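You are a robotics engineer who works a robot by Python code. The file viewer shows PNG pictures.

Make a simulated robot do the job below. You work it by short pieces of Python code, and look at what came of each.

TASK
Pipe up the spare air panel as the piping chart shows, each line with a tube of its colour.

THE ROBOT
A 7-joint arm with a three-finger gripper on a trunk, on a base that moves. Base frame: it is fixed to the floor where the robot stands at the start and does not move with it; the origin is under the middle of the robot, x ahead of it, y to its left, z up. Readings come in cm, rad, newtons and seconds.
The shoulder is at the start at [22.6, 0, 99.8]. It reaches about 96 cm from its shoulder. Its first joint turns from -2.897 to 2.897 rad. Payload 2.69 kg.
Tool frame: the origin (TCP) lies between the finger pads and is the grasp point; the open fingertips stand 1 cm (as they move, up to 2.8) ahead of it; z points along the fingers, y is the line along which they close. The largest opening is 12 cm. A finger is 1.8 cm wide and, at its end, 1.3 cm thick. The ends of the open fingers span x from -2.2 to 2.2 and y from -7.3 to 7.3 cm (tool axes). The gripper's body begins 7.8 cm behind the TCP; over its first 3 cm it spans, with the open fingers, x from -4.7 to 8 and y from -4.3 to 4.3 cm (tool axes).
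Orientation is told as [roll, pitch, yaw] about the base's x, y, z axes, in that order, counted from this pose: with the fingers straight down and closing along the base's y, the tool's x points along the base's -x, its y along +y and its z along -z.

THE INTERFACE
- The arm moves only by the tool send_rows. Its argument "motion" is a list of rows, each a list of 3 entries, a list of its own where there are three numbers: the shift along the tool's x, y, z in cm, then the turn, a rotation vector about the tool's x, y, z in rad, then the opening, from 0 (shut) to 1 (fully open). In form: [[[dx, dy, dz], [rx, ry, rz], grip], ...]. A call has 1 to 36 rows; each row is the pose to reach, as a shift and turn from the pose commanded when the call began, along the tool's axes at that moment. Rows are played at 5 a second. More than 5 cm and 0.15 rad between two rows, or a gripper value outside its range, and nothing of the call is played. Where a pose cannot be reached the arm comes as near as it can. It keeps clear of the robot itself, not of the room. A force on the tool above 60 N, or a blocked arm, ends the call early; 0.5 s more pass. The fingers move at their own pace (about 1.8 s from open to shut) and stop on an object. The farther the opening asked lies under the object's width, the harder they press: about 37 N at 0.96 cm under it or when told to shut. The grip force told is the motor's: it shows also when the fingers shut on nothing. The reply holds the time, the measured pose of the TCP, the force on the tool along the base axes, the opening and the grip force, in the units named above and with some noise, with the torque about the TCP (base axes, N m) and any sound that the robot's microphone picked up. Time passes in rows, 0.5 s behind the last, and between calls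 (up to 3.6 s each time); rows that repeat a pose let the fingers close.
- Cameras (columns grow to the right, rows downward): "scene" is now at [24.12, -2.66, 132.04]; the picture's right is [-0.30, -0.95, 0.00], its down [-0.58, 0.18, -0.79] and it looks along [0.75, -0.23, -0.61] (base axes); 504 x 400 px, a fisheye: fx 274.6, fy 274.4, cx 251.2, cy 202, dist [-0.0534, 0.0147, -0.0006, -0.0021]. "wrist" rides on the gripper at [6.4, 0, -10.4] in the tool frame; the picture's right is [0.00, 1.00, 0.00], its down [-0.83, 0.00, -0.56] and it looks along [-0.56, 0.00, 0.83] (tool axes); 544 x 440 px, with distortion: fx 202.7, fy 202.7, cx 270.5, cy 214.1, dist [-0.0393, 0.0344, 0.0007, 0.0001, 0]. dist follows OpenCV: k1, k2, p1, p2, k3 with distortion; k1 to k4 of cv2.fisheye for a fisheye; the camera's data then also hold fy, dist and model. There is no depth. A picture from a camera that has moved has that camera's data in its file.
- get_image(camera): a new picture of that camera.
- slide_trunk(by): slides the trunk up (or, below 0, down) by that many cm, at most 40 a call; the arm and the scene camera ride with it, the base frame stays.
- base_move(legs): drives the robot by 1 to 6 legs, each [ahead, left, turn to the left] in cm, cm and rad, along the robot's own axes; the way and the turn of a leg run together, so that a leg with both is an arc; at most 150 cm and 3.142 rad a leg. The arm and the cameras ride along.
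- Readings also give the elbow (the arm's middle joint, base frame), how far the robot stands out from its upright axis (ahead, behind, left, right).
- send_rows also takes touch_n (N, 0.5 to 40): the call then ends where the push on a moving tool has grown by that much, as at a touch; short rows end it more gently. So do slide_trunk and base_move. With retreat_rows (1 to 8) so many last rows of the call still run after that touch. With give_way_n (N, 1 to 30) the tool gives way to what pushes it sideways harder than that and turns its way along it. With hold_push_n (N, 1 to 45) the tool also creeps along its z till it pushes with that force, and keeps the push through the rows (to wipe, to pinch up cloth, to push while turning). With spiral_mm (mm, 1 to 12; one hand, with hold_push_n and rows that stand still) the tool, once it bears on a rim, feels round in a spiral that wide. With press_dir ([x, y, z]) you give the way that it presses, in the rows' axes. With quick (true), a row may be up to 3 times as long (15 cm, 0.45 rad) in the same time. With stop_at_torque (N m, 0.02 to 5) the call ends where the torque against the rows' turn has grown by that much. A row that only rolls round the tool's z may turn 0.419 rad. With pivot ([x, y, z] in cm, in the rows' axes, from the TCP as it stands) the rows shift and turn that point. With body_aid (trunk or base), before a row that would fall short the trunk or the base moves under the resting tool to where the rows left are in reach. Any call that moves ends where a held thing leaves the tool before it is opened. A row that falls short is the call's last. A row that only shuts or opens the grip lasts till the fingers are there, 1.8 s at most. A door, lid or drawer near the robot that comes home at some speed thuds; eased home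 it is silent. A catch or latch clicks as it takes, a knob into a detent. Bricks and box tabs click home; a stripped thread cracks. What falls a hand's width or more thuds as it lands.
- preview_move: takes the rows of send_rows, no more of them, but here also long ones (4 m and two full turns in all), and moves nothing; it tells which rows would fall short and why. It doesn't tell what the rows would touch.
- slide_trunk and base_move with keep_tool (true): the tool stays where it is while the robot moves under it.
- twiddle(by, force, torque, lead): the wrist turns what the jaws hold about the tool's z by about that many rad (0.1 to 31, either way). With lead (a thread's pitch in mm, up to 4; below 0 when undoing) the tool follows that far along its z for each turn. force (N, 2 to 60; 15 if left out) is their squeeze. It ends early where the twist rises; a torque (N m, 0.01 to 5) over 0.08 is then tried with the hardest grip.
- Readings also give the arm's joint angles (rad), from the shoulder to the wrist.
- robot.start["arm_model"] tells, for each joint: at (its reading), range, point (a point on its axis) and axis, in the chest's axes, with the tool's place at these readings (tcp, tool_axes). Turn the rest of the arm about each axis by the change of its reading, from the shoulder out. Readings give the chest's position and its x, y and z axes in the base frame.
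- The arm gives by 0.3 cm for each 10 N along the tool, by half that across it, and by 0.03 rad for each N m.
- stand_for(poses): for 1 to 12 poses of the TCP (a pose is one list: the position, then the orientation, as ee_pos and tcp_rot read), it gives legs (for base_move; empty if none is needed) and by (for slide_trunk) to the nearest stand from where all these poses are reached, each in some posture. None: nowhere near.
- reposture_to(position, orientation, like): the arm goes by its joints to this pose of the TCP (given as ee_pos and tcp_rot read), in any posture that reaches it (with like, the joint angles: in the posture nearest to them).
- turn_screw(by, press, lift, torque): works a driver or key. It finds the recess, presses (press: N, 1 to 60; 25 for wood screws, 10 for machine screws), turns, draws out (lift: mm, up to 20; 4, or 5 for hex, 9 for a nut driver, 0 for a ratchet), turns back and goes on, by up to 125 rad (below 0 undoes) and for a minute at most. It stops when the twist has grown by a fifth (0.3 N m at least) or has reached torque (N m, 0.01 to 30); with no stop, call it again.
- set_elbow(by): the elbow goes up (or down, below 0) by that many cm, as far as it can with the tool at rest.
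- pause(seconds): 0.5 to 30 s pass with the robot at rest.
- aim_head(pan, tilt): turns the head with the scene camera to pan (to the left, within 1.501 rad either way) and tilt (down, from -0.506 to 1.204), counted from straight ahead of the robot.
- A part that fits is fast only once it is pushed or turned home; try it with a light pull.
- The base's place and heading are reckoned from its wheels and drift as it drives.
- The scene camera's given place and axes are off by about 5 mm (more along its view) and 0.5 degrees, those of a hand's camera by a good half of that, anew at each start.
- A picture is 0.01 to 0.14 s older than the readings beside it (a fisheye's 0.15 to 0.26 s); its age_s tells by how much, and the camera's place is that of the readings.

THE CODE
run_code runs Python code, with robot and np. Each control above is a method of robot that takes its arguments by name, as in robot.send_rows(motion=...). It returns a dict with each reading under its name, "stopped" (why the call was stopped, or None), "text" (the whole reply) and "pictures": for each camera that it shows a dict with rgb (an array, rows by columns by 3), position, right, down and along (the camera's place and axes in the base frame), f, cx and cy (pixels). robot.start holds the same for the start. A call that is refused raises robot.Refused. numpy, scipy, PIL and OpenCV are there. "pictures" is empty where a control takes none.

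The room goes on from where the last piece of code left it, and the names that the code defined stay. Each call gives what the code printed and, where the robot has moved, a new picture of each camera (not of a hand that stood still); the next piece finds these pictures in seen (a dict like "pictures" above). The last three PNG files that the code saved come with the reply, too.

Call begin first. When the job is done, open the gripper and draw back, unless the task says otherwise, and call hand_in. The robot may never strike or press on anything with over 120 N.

Request:
begin()

```text
The code runs in /workdir/runs/start0.
time: 0.0
ee_pos: [40.75, 28.41, 107.47]
tcp_rot: [0.001, -0.001, -0.001]
ft_force: [1.0, -0.1, 0.5]
torque: [-0.02, -0.03, 0.03]
opening: 12.02
grasp_force: 0.0
joint angles: [0.098, 1.944, -0.911, 1.96, -0.925, 1.97, -1.014]
elbow: [55.3, -0.21, 115.01]
trunk travel left (down, up): [-57.5, 3.8]
robot x, y, heading: [0.22, 0.02, -0.002]
stands out: [63.0, 30.6, 36.7, 30.6]
chest position: [12.61, 0.04, 99.88]
chest axes: [[1.0, 0.0, 0.0], [0.0, 1.0, 0.0], [0.0, 0.0, 1.0]]
head pan, tilt: [-0.302, 0.66]
at 0 s; pictures: scene, wrist
```

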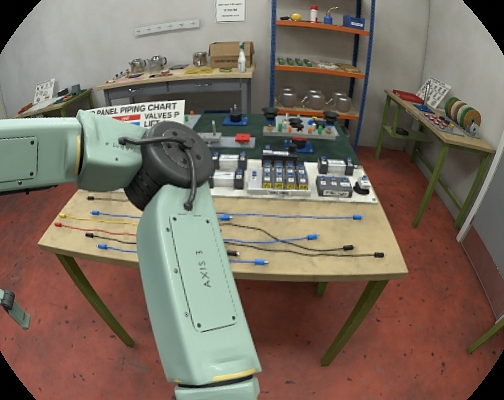

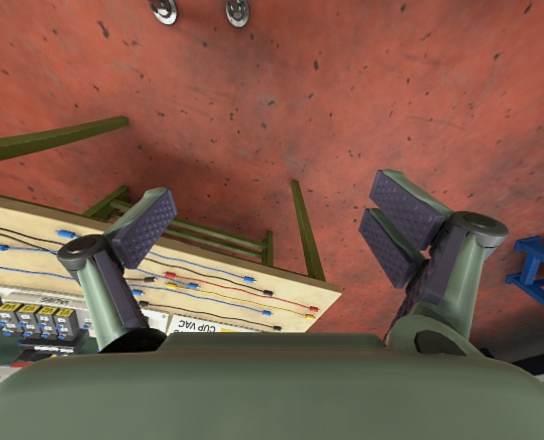

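```python
import json
s=robot.start
for k,v in s.items():
    if k=='pictures':
        for c,p in v.items():
            print(c,{a:(b if a!='rgb' else b.shape) for a,b in p.items()})
    else: print(k,v)
import os; print(os.listdir('.'))
print([m for m in dir(robot) if not m.startswith('_')])
```

```text
stopped None
text time: 0.0
ee_pos: [40.75, 28.41, 107.47]
tcp_rot: [0.001, -0.001, -0.001]
ft_force: [1.0, -0.1, 0.5]
torque: [-0.02, -0.03, 0.03]
opening: 12.02
grasp_force: 0.0
joint angles: [0.098, 1.944, -0.911, 1.96, -0.925, 1.97, -1.014]
elbow: [55.3, -0.21, 115.01]
trunk travel left (down, up): [-57.5, 3.8]
robot x, y, heading: [0.22, 0.02, -0.002]
stands out: [63.0, 30.6, 36.7, 30.6]
chest position: [12.61, 0.04, 99.88]
chest axes: [[1.0, 0.0, 0.0], [0.0, 1.0, 0.0], [0.0, 0.0, 1.0]]
head pan, tilt: [-0.302, 0.66]
time 0.0
ee_pos [40.75, 28.41, 107.47]
tcp_rot [0.001, -0.001, -0.001]
ft_force [1.0, -0.1, 0.5]
torque [-0.02, -0.03, 0.03]
opening 12.02
grasp_force 0.0
joint angles [0.098, 1.944, -0.911, 1.96, -0.925, 1.97, -1.014]
elbow [55.3, -0.21, 115.01]
trunk travel left (down, up) [-57.5, 3.8]
robot x, y, heading [0.22, 0.02, -0.002]
stands out [63.0, 30.6, 36.7, 30.6]
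chest position [12.61, 0.04, 99.88]
chest axes [[1.0, 0.0, 0.0], [0.0, 1.0, 0.0], [0.0, 0.0, 1.0]]
head pan, tilt [-0.302, 0.66]
scene {'position': array([ 24.12,  -2.66, 132.04]), 'right': array([-0.2974, -0.9548,  0.    ]), 'down': array([-0.585 ,  0.1822, -0.7903]), 'along': array([ 0.7545, -0.235 , -0.6127]), 'f': 274.6, 'cx': 251.2, 'cy': 202.0, 'fy': 274.4, 'dist': array([-0.0534,  0.0147, -0.0006, -0.0021]), 'model': 'fisheye', 'age_s': 0.247, 'rgb': (400, 504, 3)}
wrist {'position': array([ 34.27,  28.44, 117.88]), 'right': array([-4.4e-03,  1.0e+00, -7.0e-04]), 'down': array([0.8314, 0.004 , 0.5557]), 'along': array([ 0.5557,  0.0018, -0.8314]), 'f': 202.7, 'cx': 270.5, 'cy': 214.1, 'fy': 202.7, 'dist': array([-0.0393,  0.0344,  0.0007,  0.0001,  0.    ]), 'model': 'radial', 'age_s': 0.053, 'rgb': (440, 544, 3)}
arm_model {'at': [0.09756, 1.94465, -0.91054, 1.96018, -0.92485, 1.9703, -1.01421], 'range': [[-2.86234, 2.86234], [-1.15192, 2.16421], [-2.56563, 2.56563], [0.03491, 2.56563], [-2.86234, 2.86234], [-2.00713, 2.00713], [-3.00197, 3.00197]], 'point': [[10.0, 0.0, 10.0], [10.0, 0.0, 0.0], [20.01, -0.98, 3.94], [42.84, -0.41, 15.16], [40.06, 9.38, 21.61], [28.14, 28.52, 31.14], [28.14, 28.53, 24.14]], 'axis': [[0.0, 0.0, -1.0], [-0.0974, -0.9952, 0.0], [0.9265, -0.0907, 0.3653], [-0.3469, -0.5823, 0.7353], [-0.4867, 0.7819, 0.3895], [-0.849, -0.5284, -0.0003], [-0.0001, 0.0007, -1.0]], 'slides': [False, False, False, False, False, False, False], 'tcp': [28.14, 28.54, 7.6], 'tool_axes': [[-1.0, -0.0001, 0.0001], [-0.0001, 1.0, 0.0007], [-0.0001, 0.0007, -1.0]]}
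['now.json', '.link', '.new', '.mark', '.shown', 'printed.txt', 'pics']
['Refused', 'start']
at 0 s; pictures: none, as the robot has not moved
```

```python
import numpy as np, cv2
from PIL import Image
from scipy.spatial.transform import Rotation as Rot
np.set_printoptions(precision=3,suppress=True,linewidth=150)
R0=np.array([[-1,0,0],[0,1,0],[0,0,-1.]]).T
def rpy2R(r): return Rot.from_euler('xyz',r).as_matrix()@R0
def R2rpy(R): return Rot.from_matrix(R@R0.T).as_euler('xyz')
def save(pic,name,box=None,scale=2):
    im=pic['rgb'] if isinstance(pic,dict) else pic
    if box is not None:
        x0,y0,x1,y1=box; im=im[y0:y1,x0:x1]
    im=cv2.resize(np.ascontiguousarray(im),None,fx=scale,fy=scale,interpolation=cv2.INTER_CUBIC)
    Image.fromarray(im).save(name)
def camR(p): return np.array([p['right'],p['down'],p['along']]).T
def Kmat(p): return np.array([[p['f'],0,p['cx']],[0,p['fy'],p['cy']],[0,0,1.]])
def ray(p,uv):
    uv=np.array(uv,float).reshape(-1,1,2)
    if p['model']=='fisheye': n=cv2.fisheye.undistortPoints(uv,Kmat(p),np.array(p['dist'],float))
    else: n=cv2.undistortPointsIter(uv,Kmat(p),np.array(p['dist'],float),None,None,(3,100,1e-9))
    n=n.reshape(-1,2); d=np.c_[n,np.ones(len(n))]@camR(p).T
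    d/=np.linalg.norm(d,axis=1)[:,None]
    return d if len(d)>1 else d[0]
def proj(p,X):
    X=np.array(X,float).reshape(-1,3); c=(X-p['position'])@camR(p)
    if p['model']=='fisheye': uv,_=cv2.fisheye.projectPoints(c.reshape(-1,1,3),np.zeros(3),np.zeros(3),Kmat(p),np.array(p['dist'],float))
    else: uv,_=cv2.projectPoints(c.reshape(-1,1,3),np.zeros(3),np.zeros(3),Kmat(p),np.array(p['dist'],float))
    uv=uv.reshape(-1,2)
    return uv if len(uv)>1 else uv[0]
def onz(p,uv,z):
    d=ray(p,uv); t=(z-p['position'][2])/d[...,2]
    return p['position']+d*(t[...,None] if d.ndim>1 else t)
def tri(obs):
    A=np.zeros((3,3));b=np.zeros(3);L=[]
    for p,uv in obs:
        d=ray(p,uv);M=np.eye(3)-np.outer(d,d);A+=M;b+=M@p['position'];L.append((M,p['position']))
    X=np.linalg.solve(A,b)
    return X,[np.linalg.norm(M@(X-o)) for M,o in L]
def img(c): return robot.get_image(camera=c)['pictures'][c]
r=robot.get_image(camera='scene'); print(r.keys())
p0=r['pictures']['scene']; w0=img('wrist')
save(p0,'a.png',(30,80,430,300),3)
save(w0,'b.png',(0,180,360,400),3)
for uv in [(38,243),(408,274),(330,365),(131,343)]:
    print(uv,onz(p0,uv,75),onz(p0,uv,0))
print(tri([(p0,(38,243)),(w0,(342,291))]))
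```

```text
dict_keys(['stopped', 'text', 'taken', 'pictures'])
(38, 243) [94.171 56.207 75.   ] [186.278 133.61    0.   ]
(408, 274) [ 48.737 -57.482  75.   ] [  81.106 -129.566    0.   ]
(330, 365) [ 35.239 -23.701  75.   ] [ 49.86  -51.368   0.   ]
(131, 343) [52.184 17.439 75.   ] [89.086 43.867  0.   ]
(array([86.798, 50.053, 80.778]), [np.float64(0.17956343887276238), np.float64(0.17956343887276144)])
at 0 s; pictures: a.png, b.png
```

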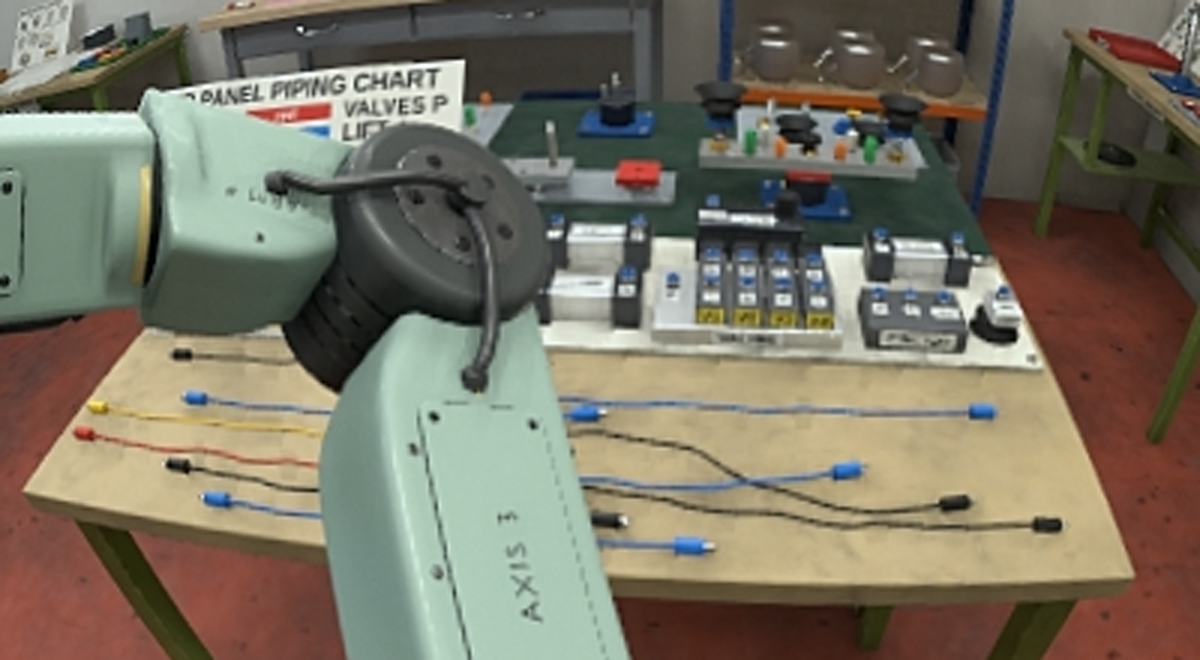

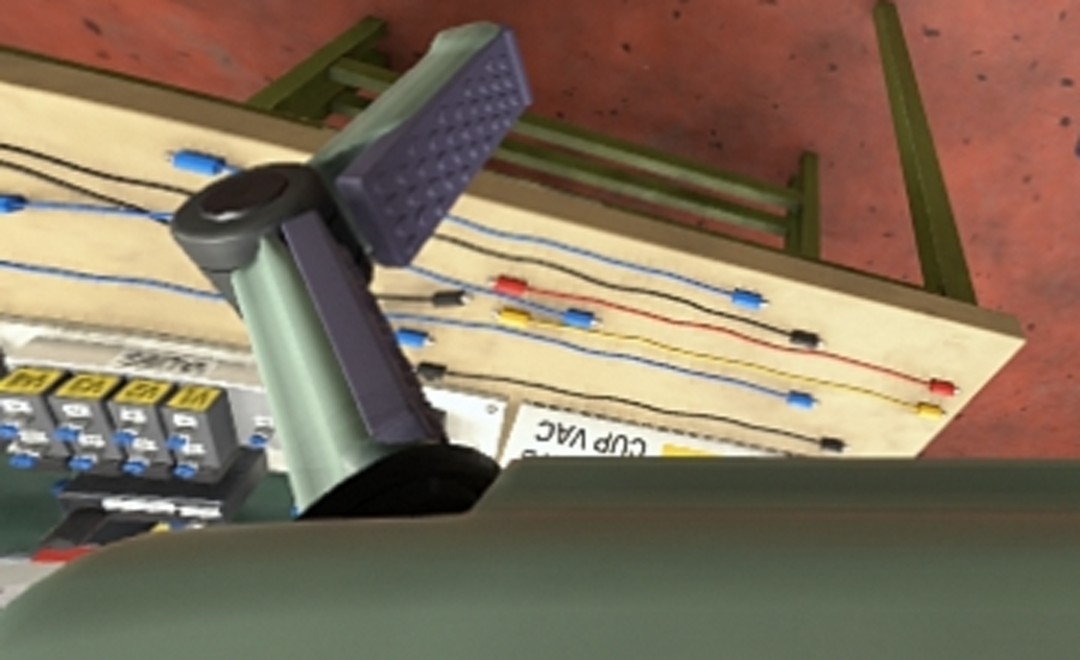

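```python
for uv in [(38,243),(408,274),(376,202),(280,180),(200,195),(185,102),(82,110),(76,190)]:
    print(uv,onz(p0,uv,80.8))
last=robot.start
def show(r,keys=('stopped','ee_pos','tcp_rot','ft_force','torque','opening','grasp_force')):
    print(' | '.join(f"{k}:{r.get(k)}" for k in keys))
r=robot.base_move(legs=[[0,0,-0.378]]); print(r['text']); last=r
r=robot.aim_head(pan=0,tilt=0.66); last=r
```

```text
(38, 243) [87.048 50.222 80.8  ]
(408, 274) [ 46.234 -51.908  80.8  ]
(376, 202) [ 74.916 -61.811  80.8  ]
(280, 180) [ 96.028 -35.381  80.8  ]
(200, 195) [95.57  -7.782 80.8  ]
(185, 102) [204.781 -12.513  80.8  ]
(82, 110) [246.927  74.009  80.8  ]
(76, 190) [114.864  40.715  80.8  ]
time: 1.7
ee_pos: [48.47, 11.37, 107.21]
tcp_rot: [0.0, -0.001, -0.378]
ft_force: [0.2, -0.7, -0.1]
torque: [-0.01, 0.03, 0.0]
opening: 12.02
grasp_force: 0.1
joint angles: [0.098, 1.944, -0.911, 1.96, -0.925, 1.97, -1.014]
elbow: [51.39, -20.87, 115.12]
trunk travel left (down, up): [-57.5, 3.8]
robot x, y, heading: [0.17, -0.04, -0.378]
stands out: [63.0, 30.6, 36.7, 30.6]
chest position: [11.79, -4.73, 99.87]
chest axes: [[0.929, -0.37, 0.0], [0.37, 0.929, -0.0002], [0.0, 0.0002, 1.0]]
head pan, tilt: [-0.302, 0.66]
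at 3 s; pictures: scene, wrist
```

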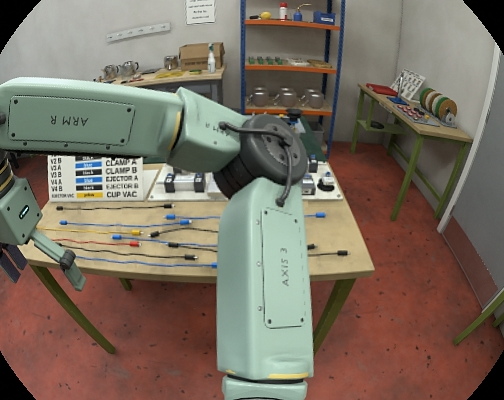

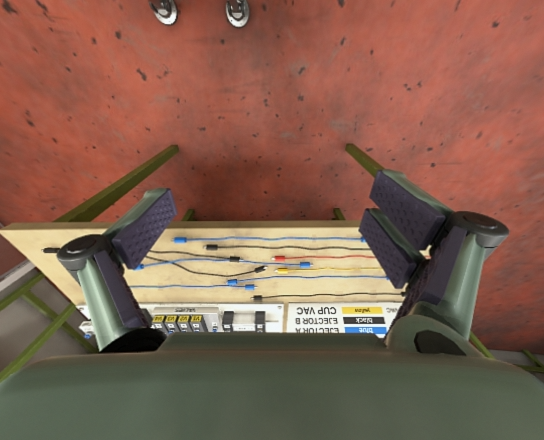

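```python
TH=-0.378
RT=Rot.from_euler('z',TH).as_matrix()   # table frame -> base frame
def toT(p):
    q=dict(p)
    for k in ('position','right','down','along'): q[k]=RT.T@np.array(p[k])
    return q
def img(c): return toT(robot.get_image(camera=c)['pictures'][c])
def pose(r=None):
    r=r or last
    return RT.T@np.array(r['ee_pos']), RT.T@rpy2R(r['tcp_rot'])
def Rd(yaw=0,pitch=0,roll=0): return Rot.from_euler('xyz',[roll,pitch,yaw]).as_matrix()@R0
def st(r=None):
    r=r or last
    p,R=pose(r)
    print('t',r['time'],'stop',r['stopped'],'P',p,'rpy',R2rpy(R),'F',RT.T@np.array(r['ft_force']),'open',r['opening'],'gf',r['grasp_force'],'q',r['joint angles'])
    for l in r['text'].split('\n'):
        if not l.startswith(('time','ee_pos','tcp_rot','ft_force','torque:','opening','grasp_force','joint angles','elbow','trunk travel','robot x','stands out','chest','head pan')): print('   >',l)
G=1.0
def mkrows(way,p0_,R0_,g0,step=3.0,rstep=0.12):
    rows=[];pp,RR,gg=p0_,R0_,g0
    for w in way:
        p=np.array(w[0],float);R=w[1] if w[1] is not None else RR; g=w[2] if len(w)>2 and w[2] is not None else gg
        rv=Rot.from_matrix(RR.T@R).as_rotvec()
        n=max(1,int(np.ceil(max(np.linalg.norm(p-pp)/step,np.linalg.norm(rv)/rstep))))
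        for i in range(1,n+1):
            pi=pp+(p-pp)*i/n;Ri=RR@Rot.from_rotvec(rv*i/n).as_matrix()
            rows.append((pi,Ri,g))
        pp,RR,gg=p,R,g
    return rows
def rel(rows,p0_,R0_):
    return [[(R0_.T@(p-p0_)).tolist(),Rot.from_matrix(R0_.T@R).as_rotvec().tolist(),float(g)] for p,R,g in rows]
CMD=None
def cur():
    return CMD if CMD is not None else pose()
def path(way,step=3.0,rstep=0.12,hold=0,quiet=False,**kw):
    global last,CMD,G
    p,R=cur()
    rows=mkrows(way,p,R,G,step,rstep); rows+= [rows[-1]]*hold
    while rows:
        ch,rows=rows[:36],rows[36:]
        p,R=cur()
        r=robot.send_rows(motion=rel(ch,p,R),**kw); last=r; G=ch[-1][2]
        CMD=None
        if r['stopped']: break
    if not quiet or r['stopped']: st()
    return r
def go(p,R=None,g=None,**kw): return path([(p,R,g)],**kw)
def prev(way,step=4.5,rstep=0.14):
    p,R=cur(); rows=mkrows(way,p,R,G,step,rstep)
    if len(rows)>36: rows=[rows[int(i)] for i in np.linspace(0,len(rows)-1,36)]
    r=robot.preview_move(motion=rel(rows,p,R)); print(r['text']); return r
def drive(legs,**kw):
    global last,CMD
    last=robot.base_move(legs=legs,**kw); CMD=None; st(); b=last['robot x, y, heading']; print('base T',RT.T@np.array([b[0],b[1],0]),b[2]-TH)
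drive([[18,20,0]])
prev([((80,55,108),Rd())])
```

```text
t 5.1 stop None P [ 58.642  47.872 107.39 ] rpy [-0.002 -0.001 -0.   ] F [ 0.37  -0.391 -0.5  ] open 12.02 gf 0.2 q [0.098, 1.944, -0.911, 1.96, -0.925, 1.97, -1.014]
base T [17.993 19.475  0.   ] 0.0030000000000000027
every row is in reach
at 5 s; pictures: scene, wrist
```

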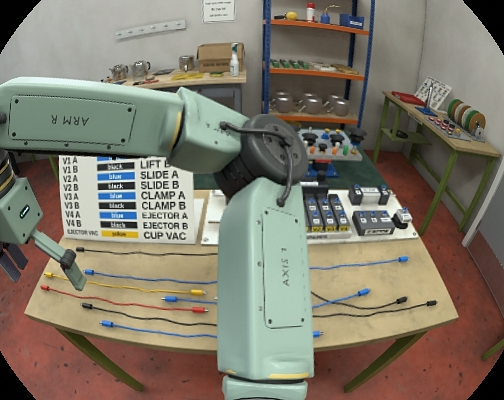

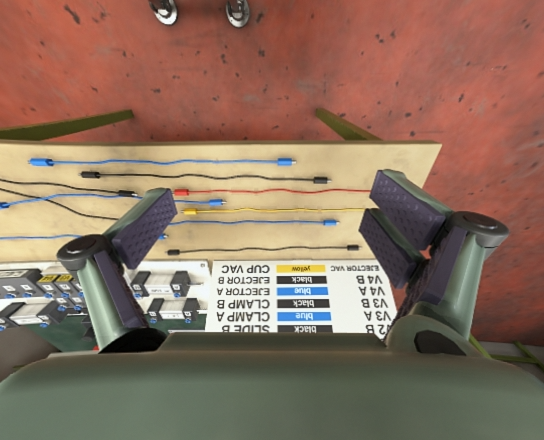

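```python
def up(p,name,box=None,scale=2):
    im=p['rgb']
    if box is not None:
        x0,y0,x1,y1=box; im=im[y0:y1,x0:x1]
    save(im[::-1,::-1],name,None,scale)
go((78,56,102),Rd(0,-0.45))
w=img('wrist'); wchart=w; up(w,'a.png',None,2)
```

```text
t 7.2 stop None P [ 78.14   56.077 102.03 ] rpy [-0.    -0.442 -0.001] F [0.038 0.446 0.3  ] open 12.02 gf 0.1 q [0.058, 2.0, -1.293, 1.752, -1.536, 1.822, -1.438]
   > joints allow a turn about the tool's z of: [4.363, -1.571]
at 7 s; pictures: scene, wrist, a.png
```

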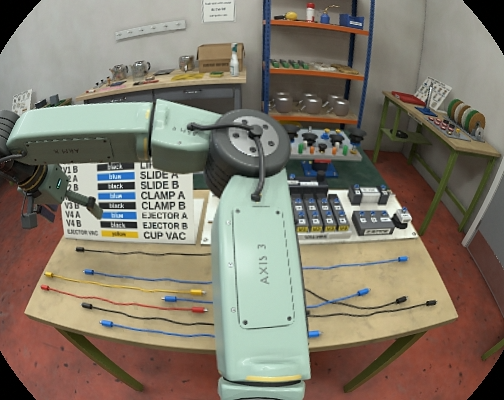

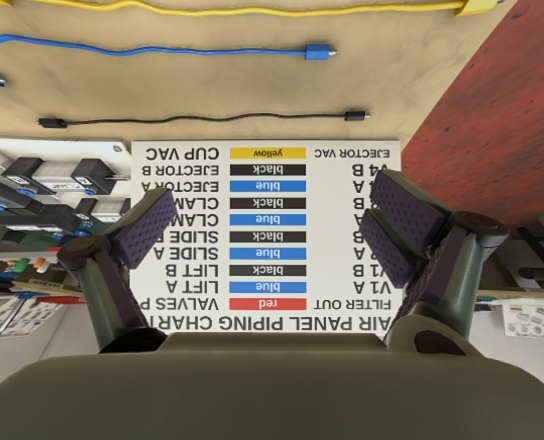

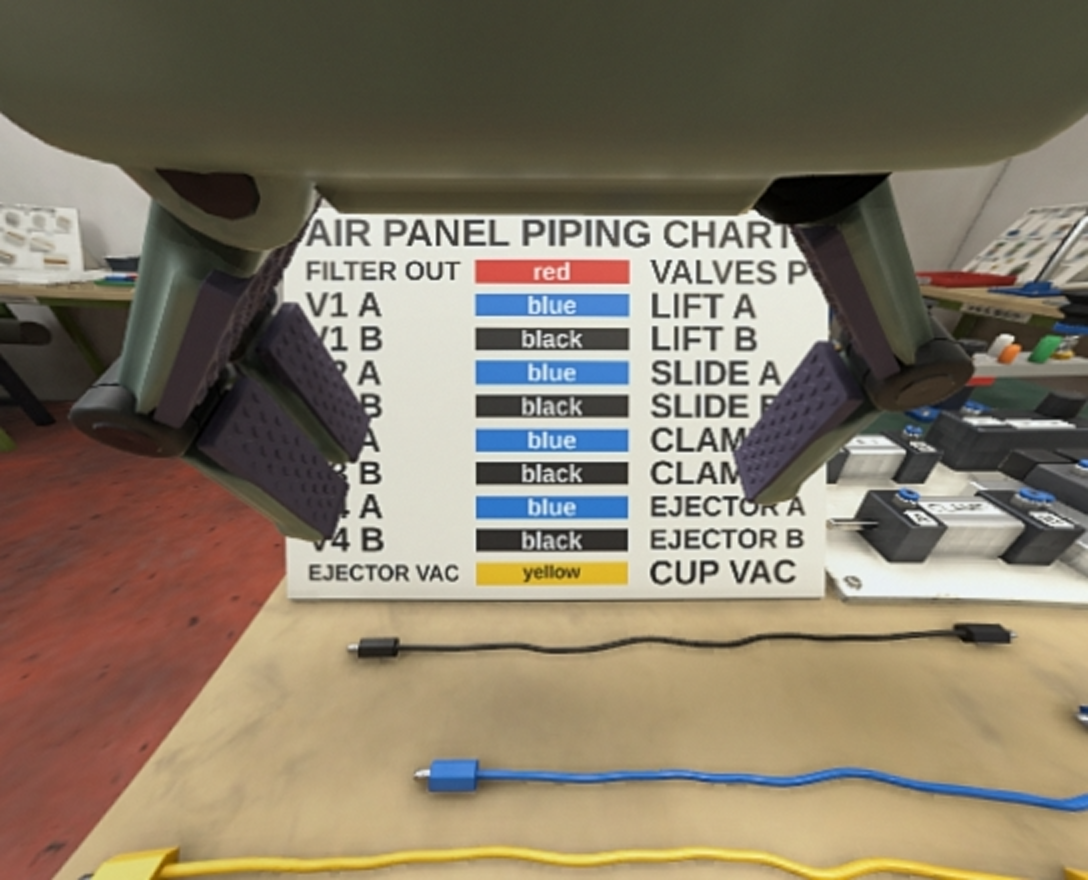

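```python
SV=[]
for v in (58,40,20,0):
    go((78,v,103),Rd(0,0.2),hold=1)
    SV.append(img('wrist'))
up(SV[0],'a.png',None,2);up(SV[2],'b.png',None,2);up(SV[3],'c.png',None,2)
```

```text
t 8.8 stop None P [ 77.999  58.141 103.15 ] rpy [0.    0.192 0.002] F [-0.149 -0.167  0.1  ] open 12.02 gf 0.1 q [-0.089, 1.895, -1.279, 1.234, -1.136, 1.965, -1.653]
   > joints allow a turn about the tool's z of: [4.712, -1.222]
t 10.9 stop None P [ 77.84  39.98 102.91] rpy [0.003 0.197 0.004] F [ 0.556 -0.317 -0.3  ] open 12.02 gf 0.1 q [0.464, 1.934, -1.199, 1.677, -0.948, 1.909, -1.735]
   > joints allow a turn about the tool's z of: [4.887, -1.222]
t 12.8 stop None P [ 77.958  19.821 103.07 ] rpy [ 0.004  0.206 -0.004] F [-0.26   0.112 -0.8  ] open 12.02 gf 0.1 q [1.0, 1.937, -1.138, 1.822, -0.902, 1.972, -2.098]
   > joints allow a turn about the tool's z of: [5.236, -0.873]
t 14.6 stop None P [ 77.985   0.001 103.04 ] rpy [-0.001  0.195 -0.004] F [-0.204  0.242  0.6  ] open 12.02 gf 0.0 q [1.375, 1.976, -1.229, 1.686, -1.019, 2.009, -2.662]
   > joints allow a turn about the tool's z of: [0.0, -0.349]
at 15 s; pictures: scene, wrist, a.png, b.png, c.png
```

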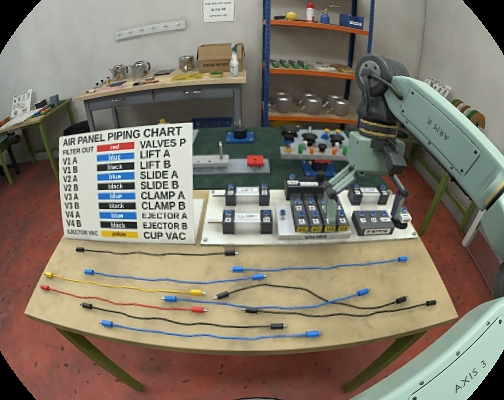

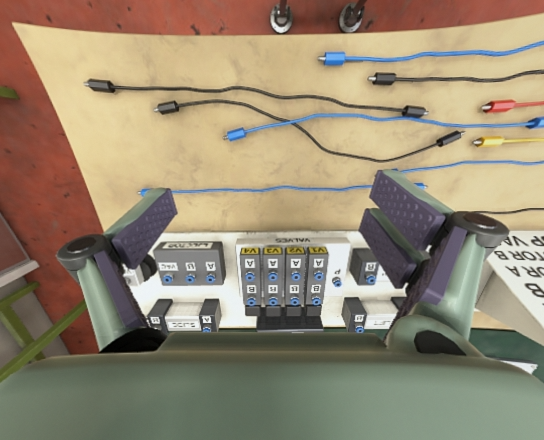

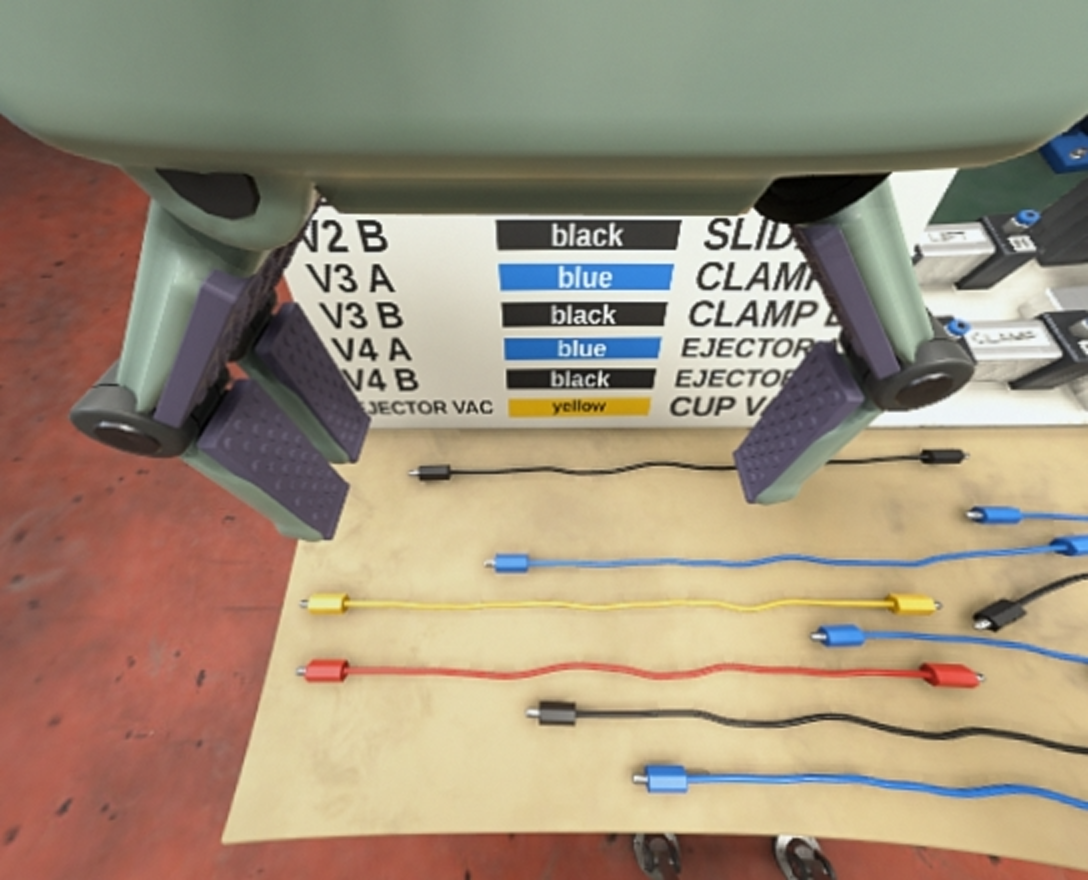

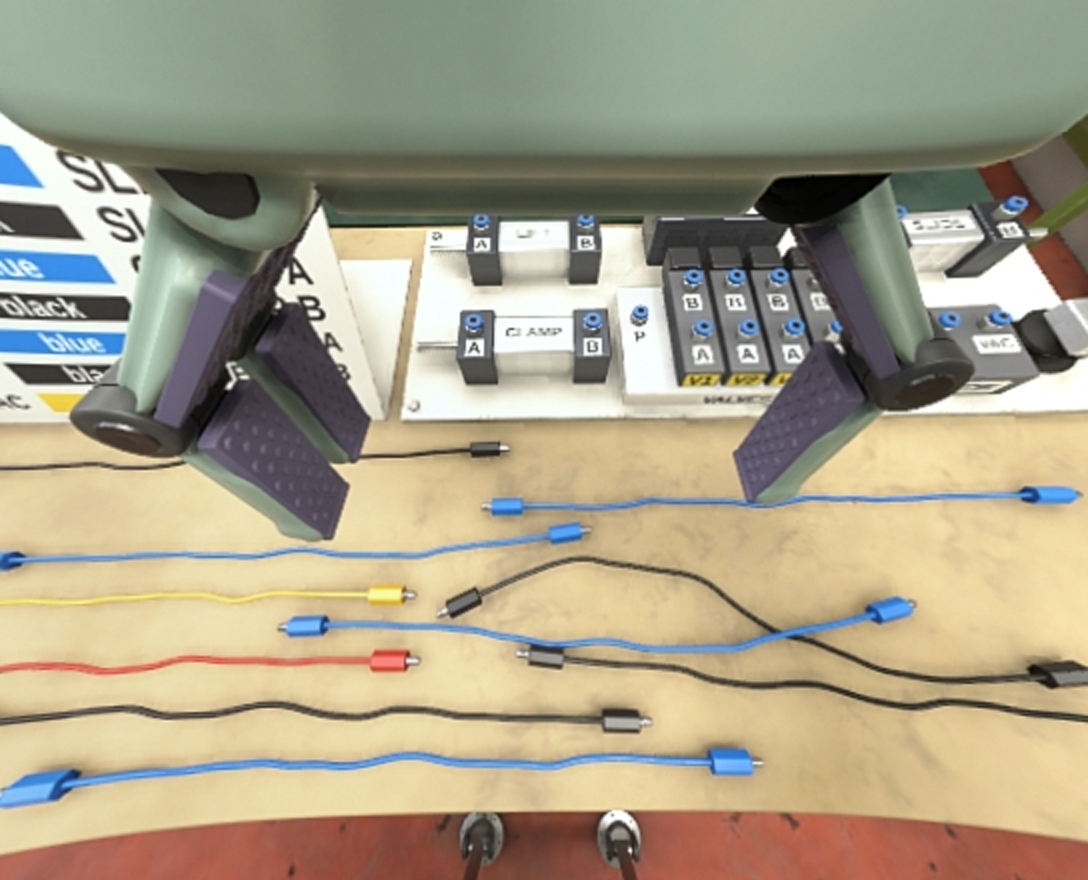

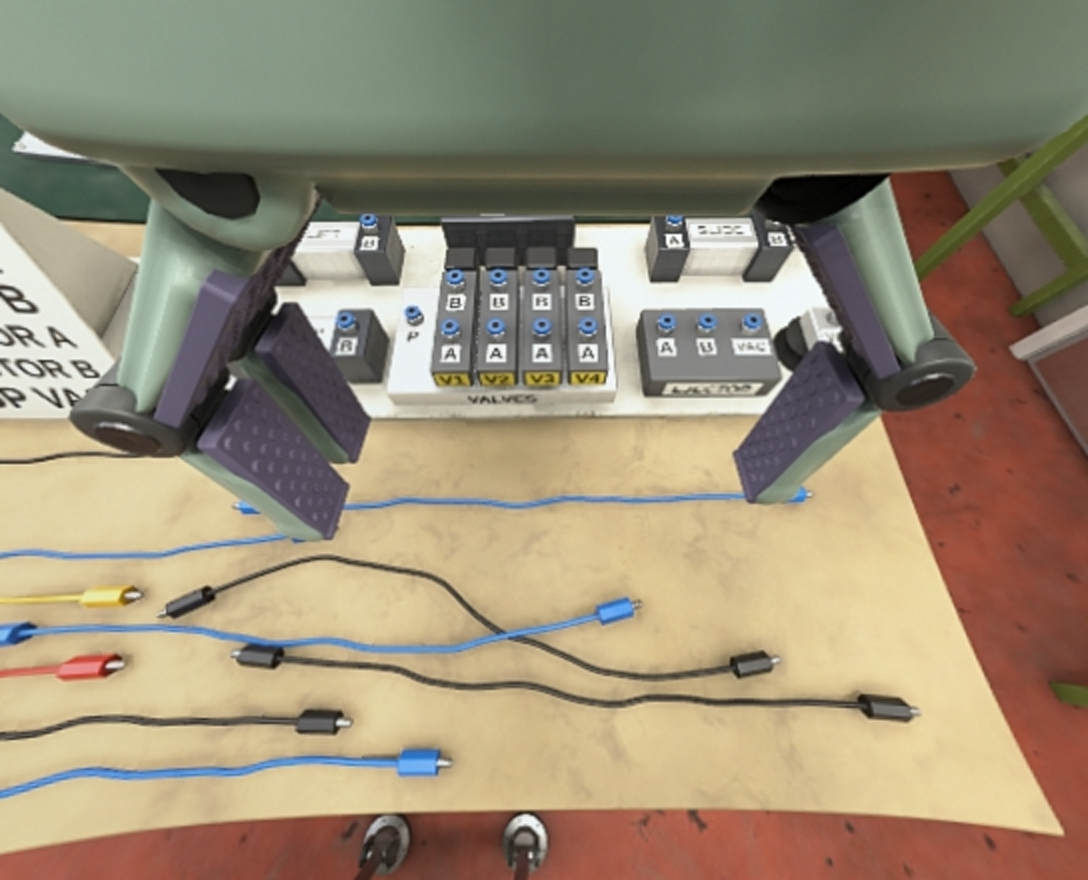

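```python
S0=img('scene')
PV=[]
for v in (-16,2,20):
    go((97,v,103),Rd(0,0.2),hold=1)
    PV.append(img('wrist'))
up(PV[0],'a.png',(70,20,470,350),3);up(PV[1],'b.png',(70,20,470,350),3);up(PV[2],'c.png',(70,20,470,350),3)
```

```text
t 15.9 stop None P [ 87.076  -7.557 102.86 ] rpy [0.  0.2 0. ] F [ 0.76  -0.559  0.4  ] open 12.02 gf 0.1 q [1.145, 2.016, -1.459, 1.194, -1.159, 2.025, -3.009]
   > out of reach, approached as far as the arm can: row 5 (row 5: joint 6, 7 at its end (1 is at the shoulder); short by 2.0 cm and 0.0 rad)
   > joints allow a turn about the tool's z of: [5.934, 0.0]
t 17.5 stop None P [ 96.785   2.162 103.   ] rpy [-0.006  0.197  0.002] F [-0.297  0.205 -0.8  ] open 12.02 gf 0.1 q [0.733, 2.039, -1.649, 0.843, -1.138, 2.016, -2.99]
   > joints allow a turn about the tool's z of: [5.934, 0.0]
t 19.1 stop None P [ 97.217  19.85  102.89 ] rpy [ 0.     0.195 -0.006] F [ 0.037 -0.093  0.8  ] open 12.02 gf 0.1 q [0.534, 2.059, -1.616, 0.988, -1.031, 1.967, -2.611]
   > joints allow a turn about the tool's z of: [5.585, -0.349]
at 19 s; pictures: scene, wrist, a.png, b.png, c.png
```

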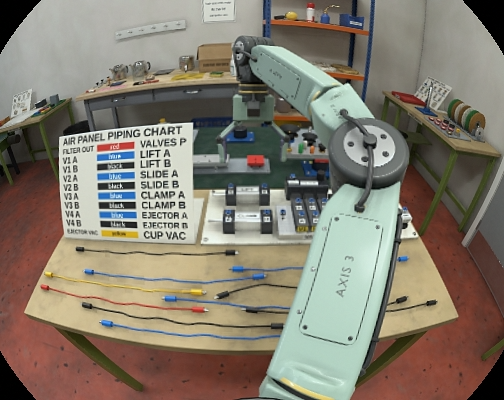

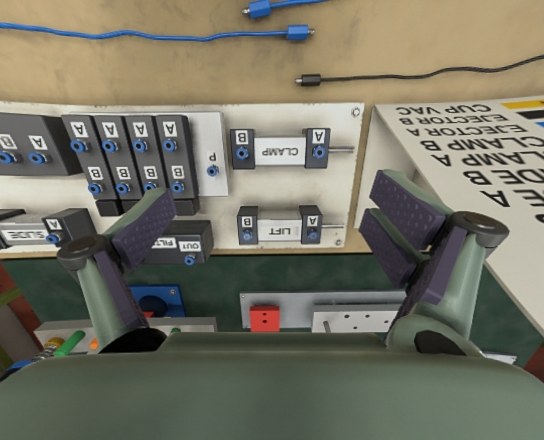

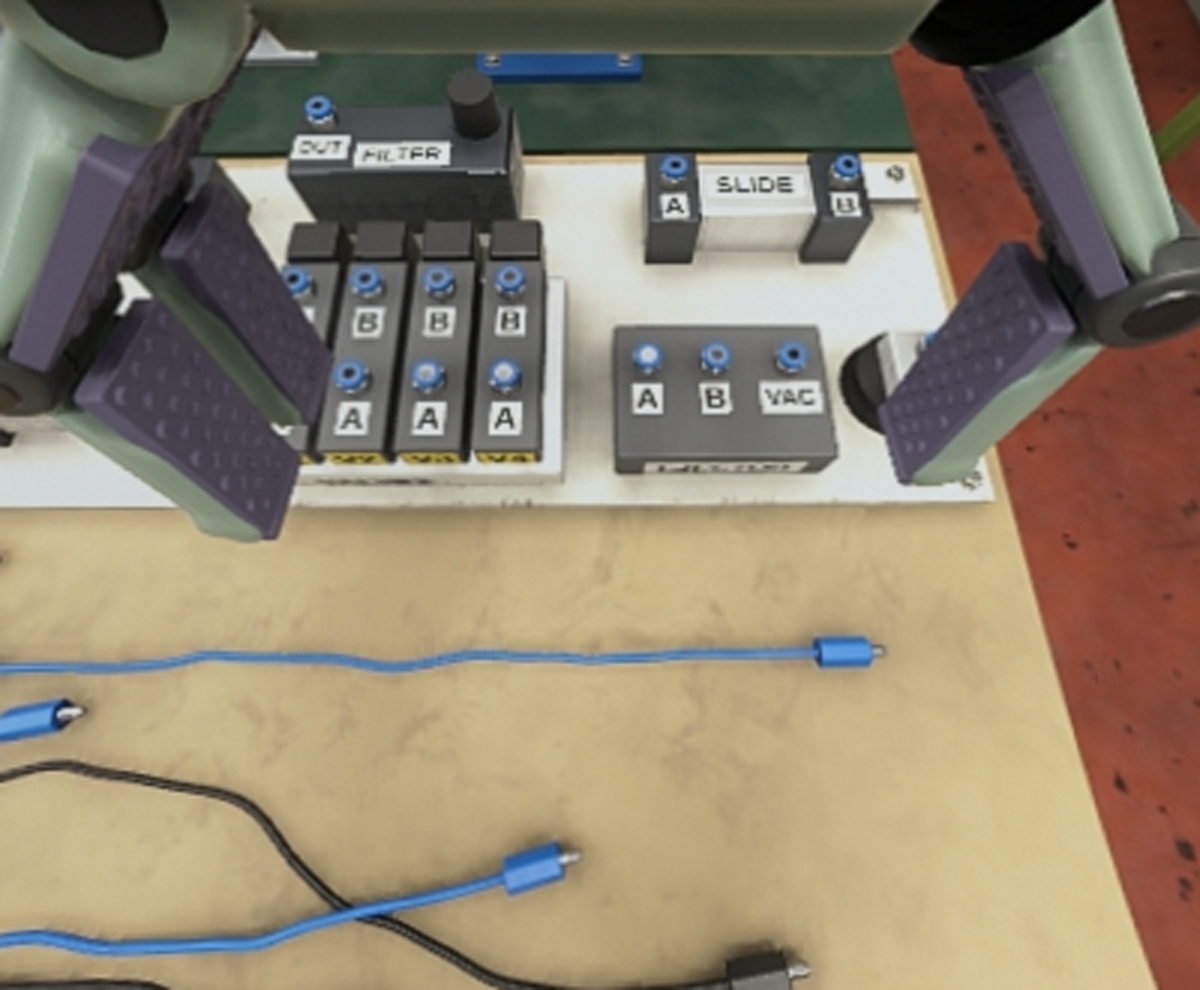

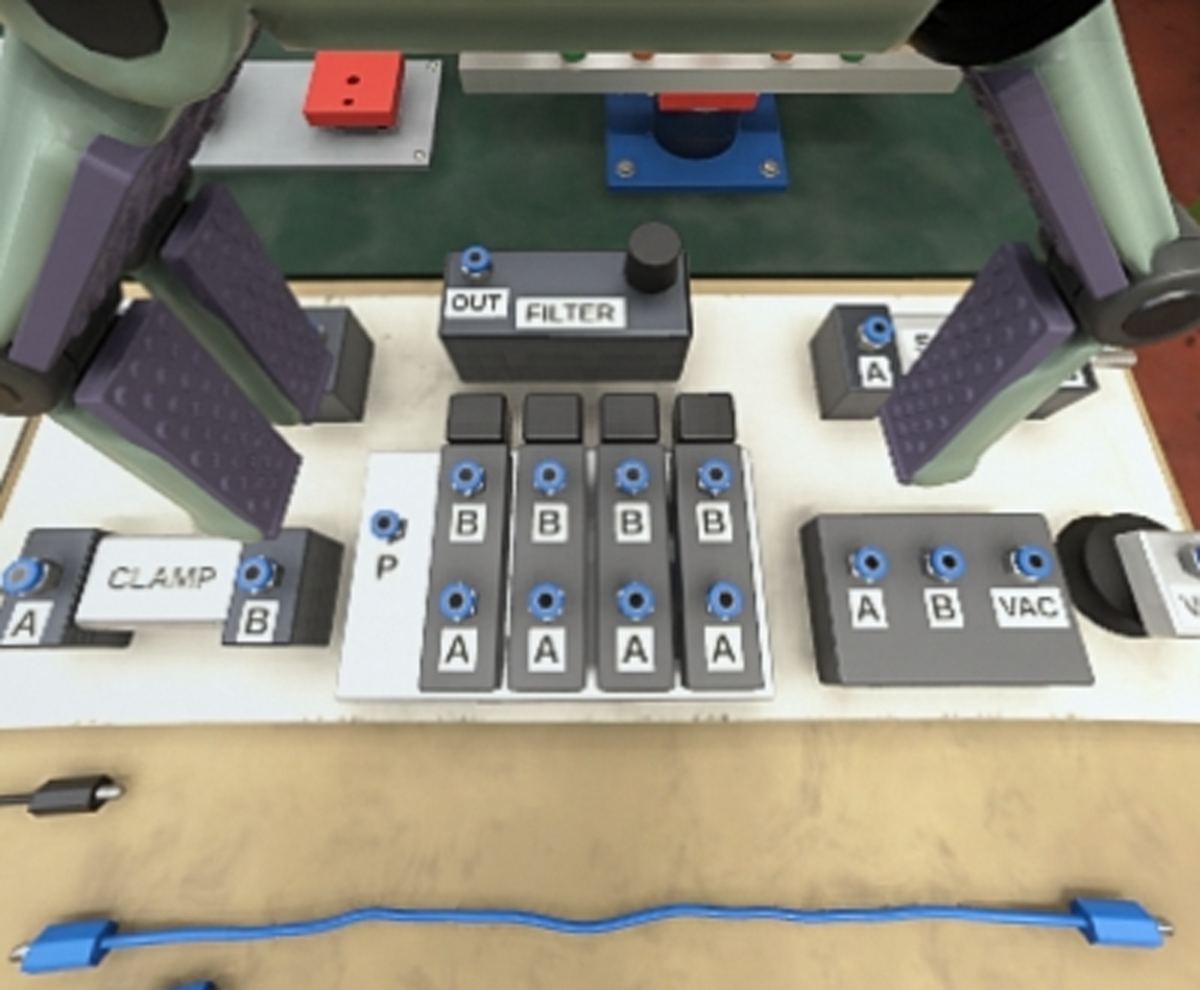

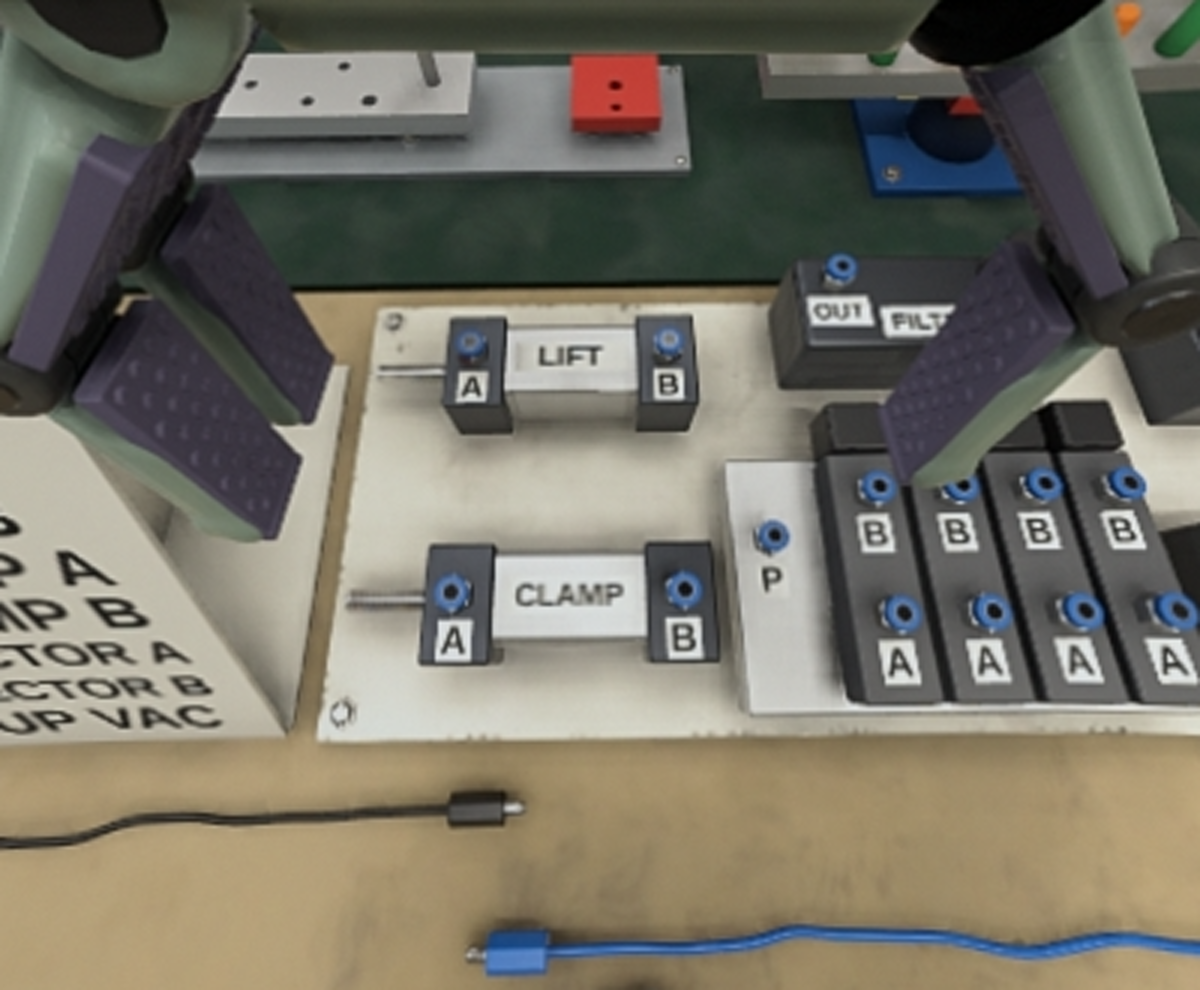

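```python
def unup(XY,box=(0,0,544,440),scale=2):
    return (box[2]-0.5-(XY[0]+0.5)/scale, box[3]-0.5-(XY[1]+0.5)/scale)
B=(70,20,470,350)
U=lambda *a: unup(a,B,3); U2=lambda *a: unup(a)
obs={
'OUT':[(PV[0],U(318,108)),(PV[1],U(476,260)),(PV[2],U(841,268))],
'P':[(PV[1],U(385,524)),(PV[2],U(772,535)),(SV[2],U2(640,314)),(SV[3],U2(414,314))],
'V1A':[(PV[1],U(456,600)),(PV[2],U(902,612)),(SV[2],U2(703,327)),(SV[3],U2(450,326))],
'V1B':[(PV[1],U(466,476)),(PV[2],U(877,486)),(SV[2],U2(693,277)),(SV[3],U2(455,276))],
'V2A':[(PV[0],U(349,376)),(PV[1],U(546,600)),(PV[2],U(992,611))],
'V2B':[(PV[0],U(366,280)),(PV[1],U(549,476)),(SV[3],U2(498,276))],
'V3A':[(PV[0],U(427,375)),(PV[1],U(636,600)),(PV[2],U(1083,610))],
'V3B':[(PV[0],U(438,279)),(PV[1],U(632,475)),(PV[2],U(1043,484))],
'V4A':[(PV[0],U(505,374)),(PV[1],U(725,599)),(PV[2],U(1175,610))],
'V4B':[(PV[0],U(511,278)),(PV[1],U(715,475)),(PV[2],U(1127,483))],
'EJA':[(PV[0],U(648,356)),(PV[1],U(869,563)),(SV[3],U2(666,322))],
'EJB':[(PV[0],U(716,356)),(PV[1],U(946,562)),(SV[3],U2(707,322))],
'EJV':[(PV[0],U(793,355)),(PV[1],U(1032,561)),(SV[3],U2(752,321))],
'SLA':[(PV[0],U(674,166)),(PV[1],U(877,329)),(SV[3],U2(675,219))],
'SLB':[(PV[0],U(847,165)),(SV[2],U2(1016,204))],
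'CLA':[(PV[1],U(22,575)),(PV[2],U(451,592)),(SV[2],U2(474,320))],
'CLB':[(PV[1],U(256,574)),(PV[2],U(685,589)),(SV[2],U2(592,320))],
'LFA':[(PV[2],U(470,344)),(SV[2],U2(482,220)),(SV[0],U2(1028,216))],
'LFB':[(PV[2],U(668,342)),(SV[2],U2(586,220)),(SV[3],U2(368,220))],
}
PORT={}
for k,o in obs.items():
    X,e=tri(o);PORT[k]=X;print(k,X,np.array(e))
print('plug',tri([(SV[2],U2(732,761)),(SV[3],U2(418,762))]))
print('plug',tri([(SV[2],U2(506,506)),(PV[1],U(65,945)),(PV[2],U(518,952))]))
print('plug',tri([(SV[2],U2(486,449)),(PV[1],U(68,795)),(PV[2],U(478,808)),(SV[0],U2(943,457))]))
print('panel corner',tri([(SV[2],U2(402,419)),(PV[2],U(318,740))]))
print('table corner',onz(SV[0],U2(223,842),80.5),onz(SV[3],U2(1063,834),80.5), onz(PV[2],U(500,292),80.5))
print('chart',tri([(wchart,U2(825,597)),(PV[2],U(290,738))]))
save(S0,'a.png',(20,110,480,360),3)
```

```text
OUT [110.45    8.027  90.011] [0.116 0.091 0.055]
P [98.235 11.686 86.429] [0.277 0.102 0.126 0.249]
V1A [94.687  7.568 89.044] [0.196 0.086 0.084 0.196]
V1B [99.866  7.633 89.02 ] [0.189 0.11  0.102 0.192]
V2A [94.714  4.063 89.004] [0.058 0.08  0.032]
V2B [99.957  4.037 88.96 ] [0.06  0.19  0.166]
V3A [94.765  0.421 88.982] [0.074 0.092 0.032]
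V3B [99.99   0.496 88.985] [0.122 0.113 0.064]
V4A [94.831 -3.201 88.92 ] [0.094 0.097 0.043]
V4B [100.041  -3.14   88.965] [0.142 0.124 0.067]
EJA [ 96.584 -10.09   87.271] [0.099 0.148 0.112]
EJB [ 96.625 -13.543  87.25 ] [0.093 0.126 0.136]
EJV [ 96.698 -17.391  87.28 ] [0.083 0.134 0.105]
SLA [107.865 -11.895  88.251] [0.218 0.118 0.251]
SLB [107.517 -21.177  88.924] [0.085 0.085]
CLA [95.486 25.587 89.016] [0.015 0.113 0.122]
CLB [95.61  16.195 88.812] [0.033 0.065 0.087]
LFA [102.09   24.21   93.702] [1.925 0.942 1.305]
LFB [107.232  16.226  88.497] [0.166 0.118 0.051]
plug (array([65.195,  7.974, 83.554]), [np.float64(0.019290690580966004), np.float64(0.019290690580969314)])
plug (array([81.964, 23.048, 83.438]), [np.float64(0.14985317283170346), np.float64(0.13536942680825867), np.float64(0.06772150986963296)])
plug (array([86.739, 24.978, 83.316]), [np.float64(0.16279382346836382), np.float64(0.22270100213097244), np.float64(0.18935041783627013), np.float64(0.34225859439325246)])
panel corner (array([89.556, 32.361, 83.424]), [np.float64(0.10510806688634408), np.float64(0.10510806688633204)])
table corner [60.689 78.637 80.5  ] [ 62.06  -31.977  80.5  ] [115.25   26.164  80.5  ]
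chart (array([89.425, 33.904, 82.845]), [np.float64(0.1802445552181126), np.float64(0.18024455521807856)])
at 19 s; pictures: a.png
```

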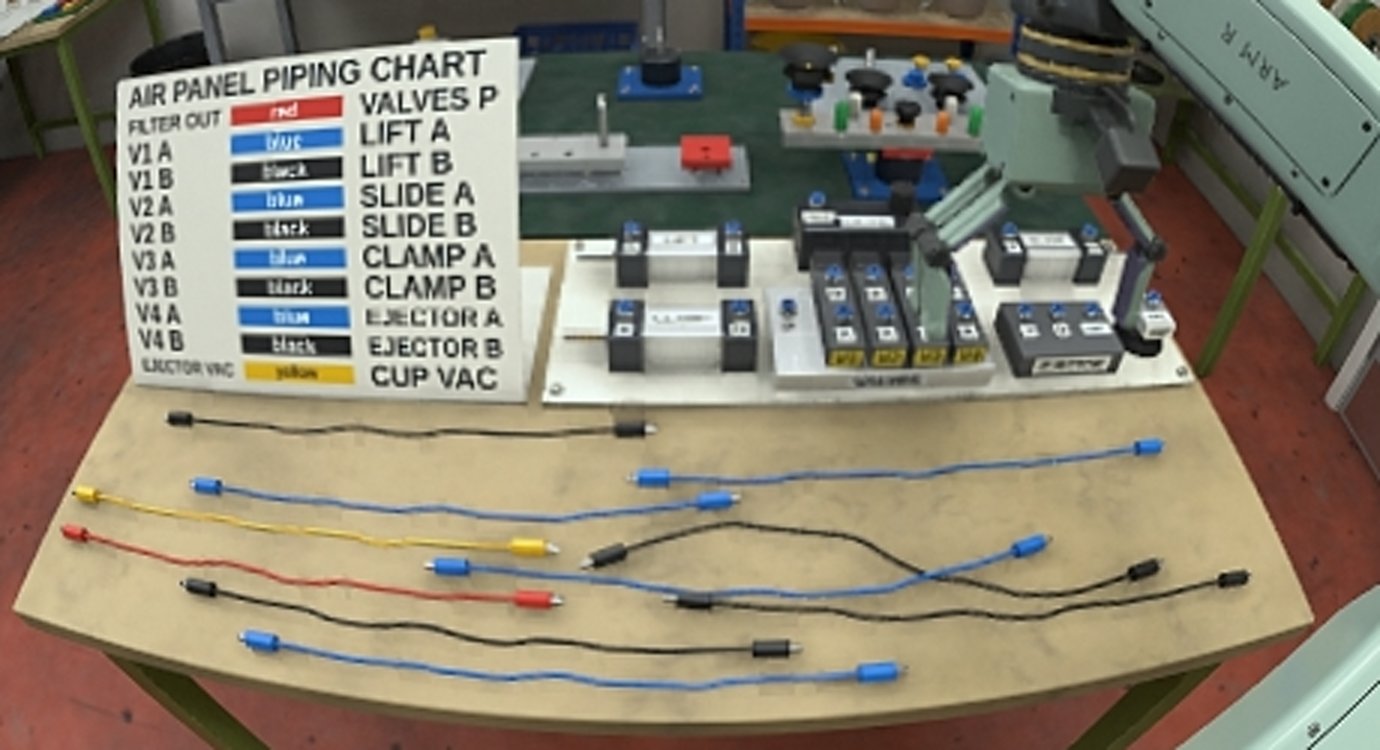

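```python
def ortho(p,z,u0,u1,v0,v1,res=12,interp=cv2.INTER_CUBIC):
    us=u1-(np.arange(int((u1-u0)*res))+0.5)/res; vs=v1-(np.arange(int((v1-v0)*res))+0.5)/res
    UU,VV=np.meshgrid(us,vs,indexing='ij')
    X=np.stack([UU,VV,np.full_like(UU,z)],-1).reshape(-1,3)
    c=(X-p['position'])@camR(p)
    x=c[:,0]/c[:,2];y=c[:,1]/c[:,2];r2=x*x+y*y;d=p['dist']
    if p['model']=='fisheye':
        r=np.sqrt(r2);th=np.arctan(r);s=th*(1+d[0]*th**2+d[1]*th**4+d[2]*th**6+d[3]*th**8)/np.maximum(r,1e-9);xd=x*s;yd=y*s
    else:
        s=1+d[0]*r2+d[1]*r2*r2+d[4]*r2**3
        xd=x*s+2*d[2]*x*y+d[3]*(r2+2*x*x);yd=y*s+d[2]*(r2+2*y*y)+2*d[3]*x*y
    mx=(xd*p['f']+p['cx']);my=(yd*p['fy']+p['cy']);mx[c[:,2]<0.1]=-100
    return cv2.remap(p['rgb'],mx.reshape(UU.shape).astype('f4'),my.reshape(UU.shape).astype('f4'),interp)
def grid(im,u0,u1,v0,v1,res,stepc=10,lines=False):
    im=im.copy()
    for u in np.arange(np.ceil(u0/stepc)*stepc,u1,stepc):
        y=int(round((u1-u)*res));cv2.line(im,(0,y),(im.shape[1] if lines else 12,y),(255,0,255),1);cv2.putText(im,f'{u:g}',(14,y+4),0,0.45,(255,0,255),1)
    for v in np.arange(np.ceil(v0/stepc)*stepc,v1,stepc):
        x=int(round((v1-v)*res));cv2.line(im,(x,0),(x,im.shape[0] if lines else 12),(255,0,255),1);cv2.putText(im,f'{v:g}',(x-8,26),0,0.45,(255,0,255),1)
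    return im
res=13
parts=[ortho(SV[0],83.4,60,92,49,80,res),ortho(SV[1],83.4,60,92,30,49,res),ortho(SV[2],83.4,60,92,10,30,res),ortho(SV[3],83.4,60,92,-32,10,res)]
o=np.concatenate(parts,1)
o2=ortho(S0,83.4,60,92,-32,80,res)
Image.fromarray(np.concatenate([grid(o,60,92,-32,80,res,5),grid(o2,60,92,-32,80,res,5)],0)).save('a.png')
```

```text
at 19 s; pictures: a.png
```

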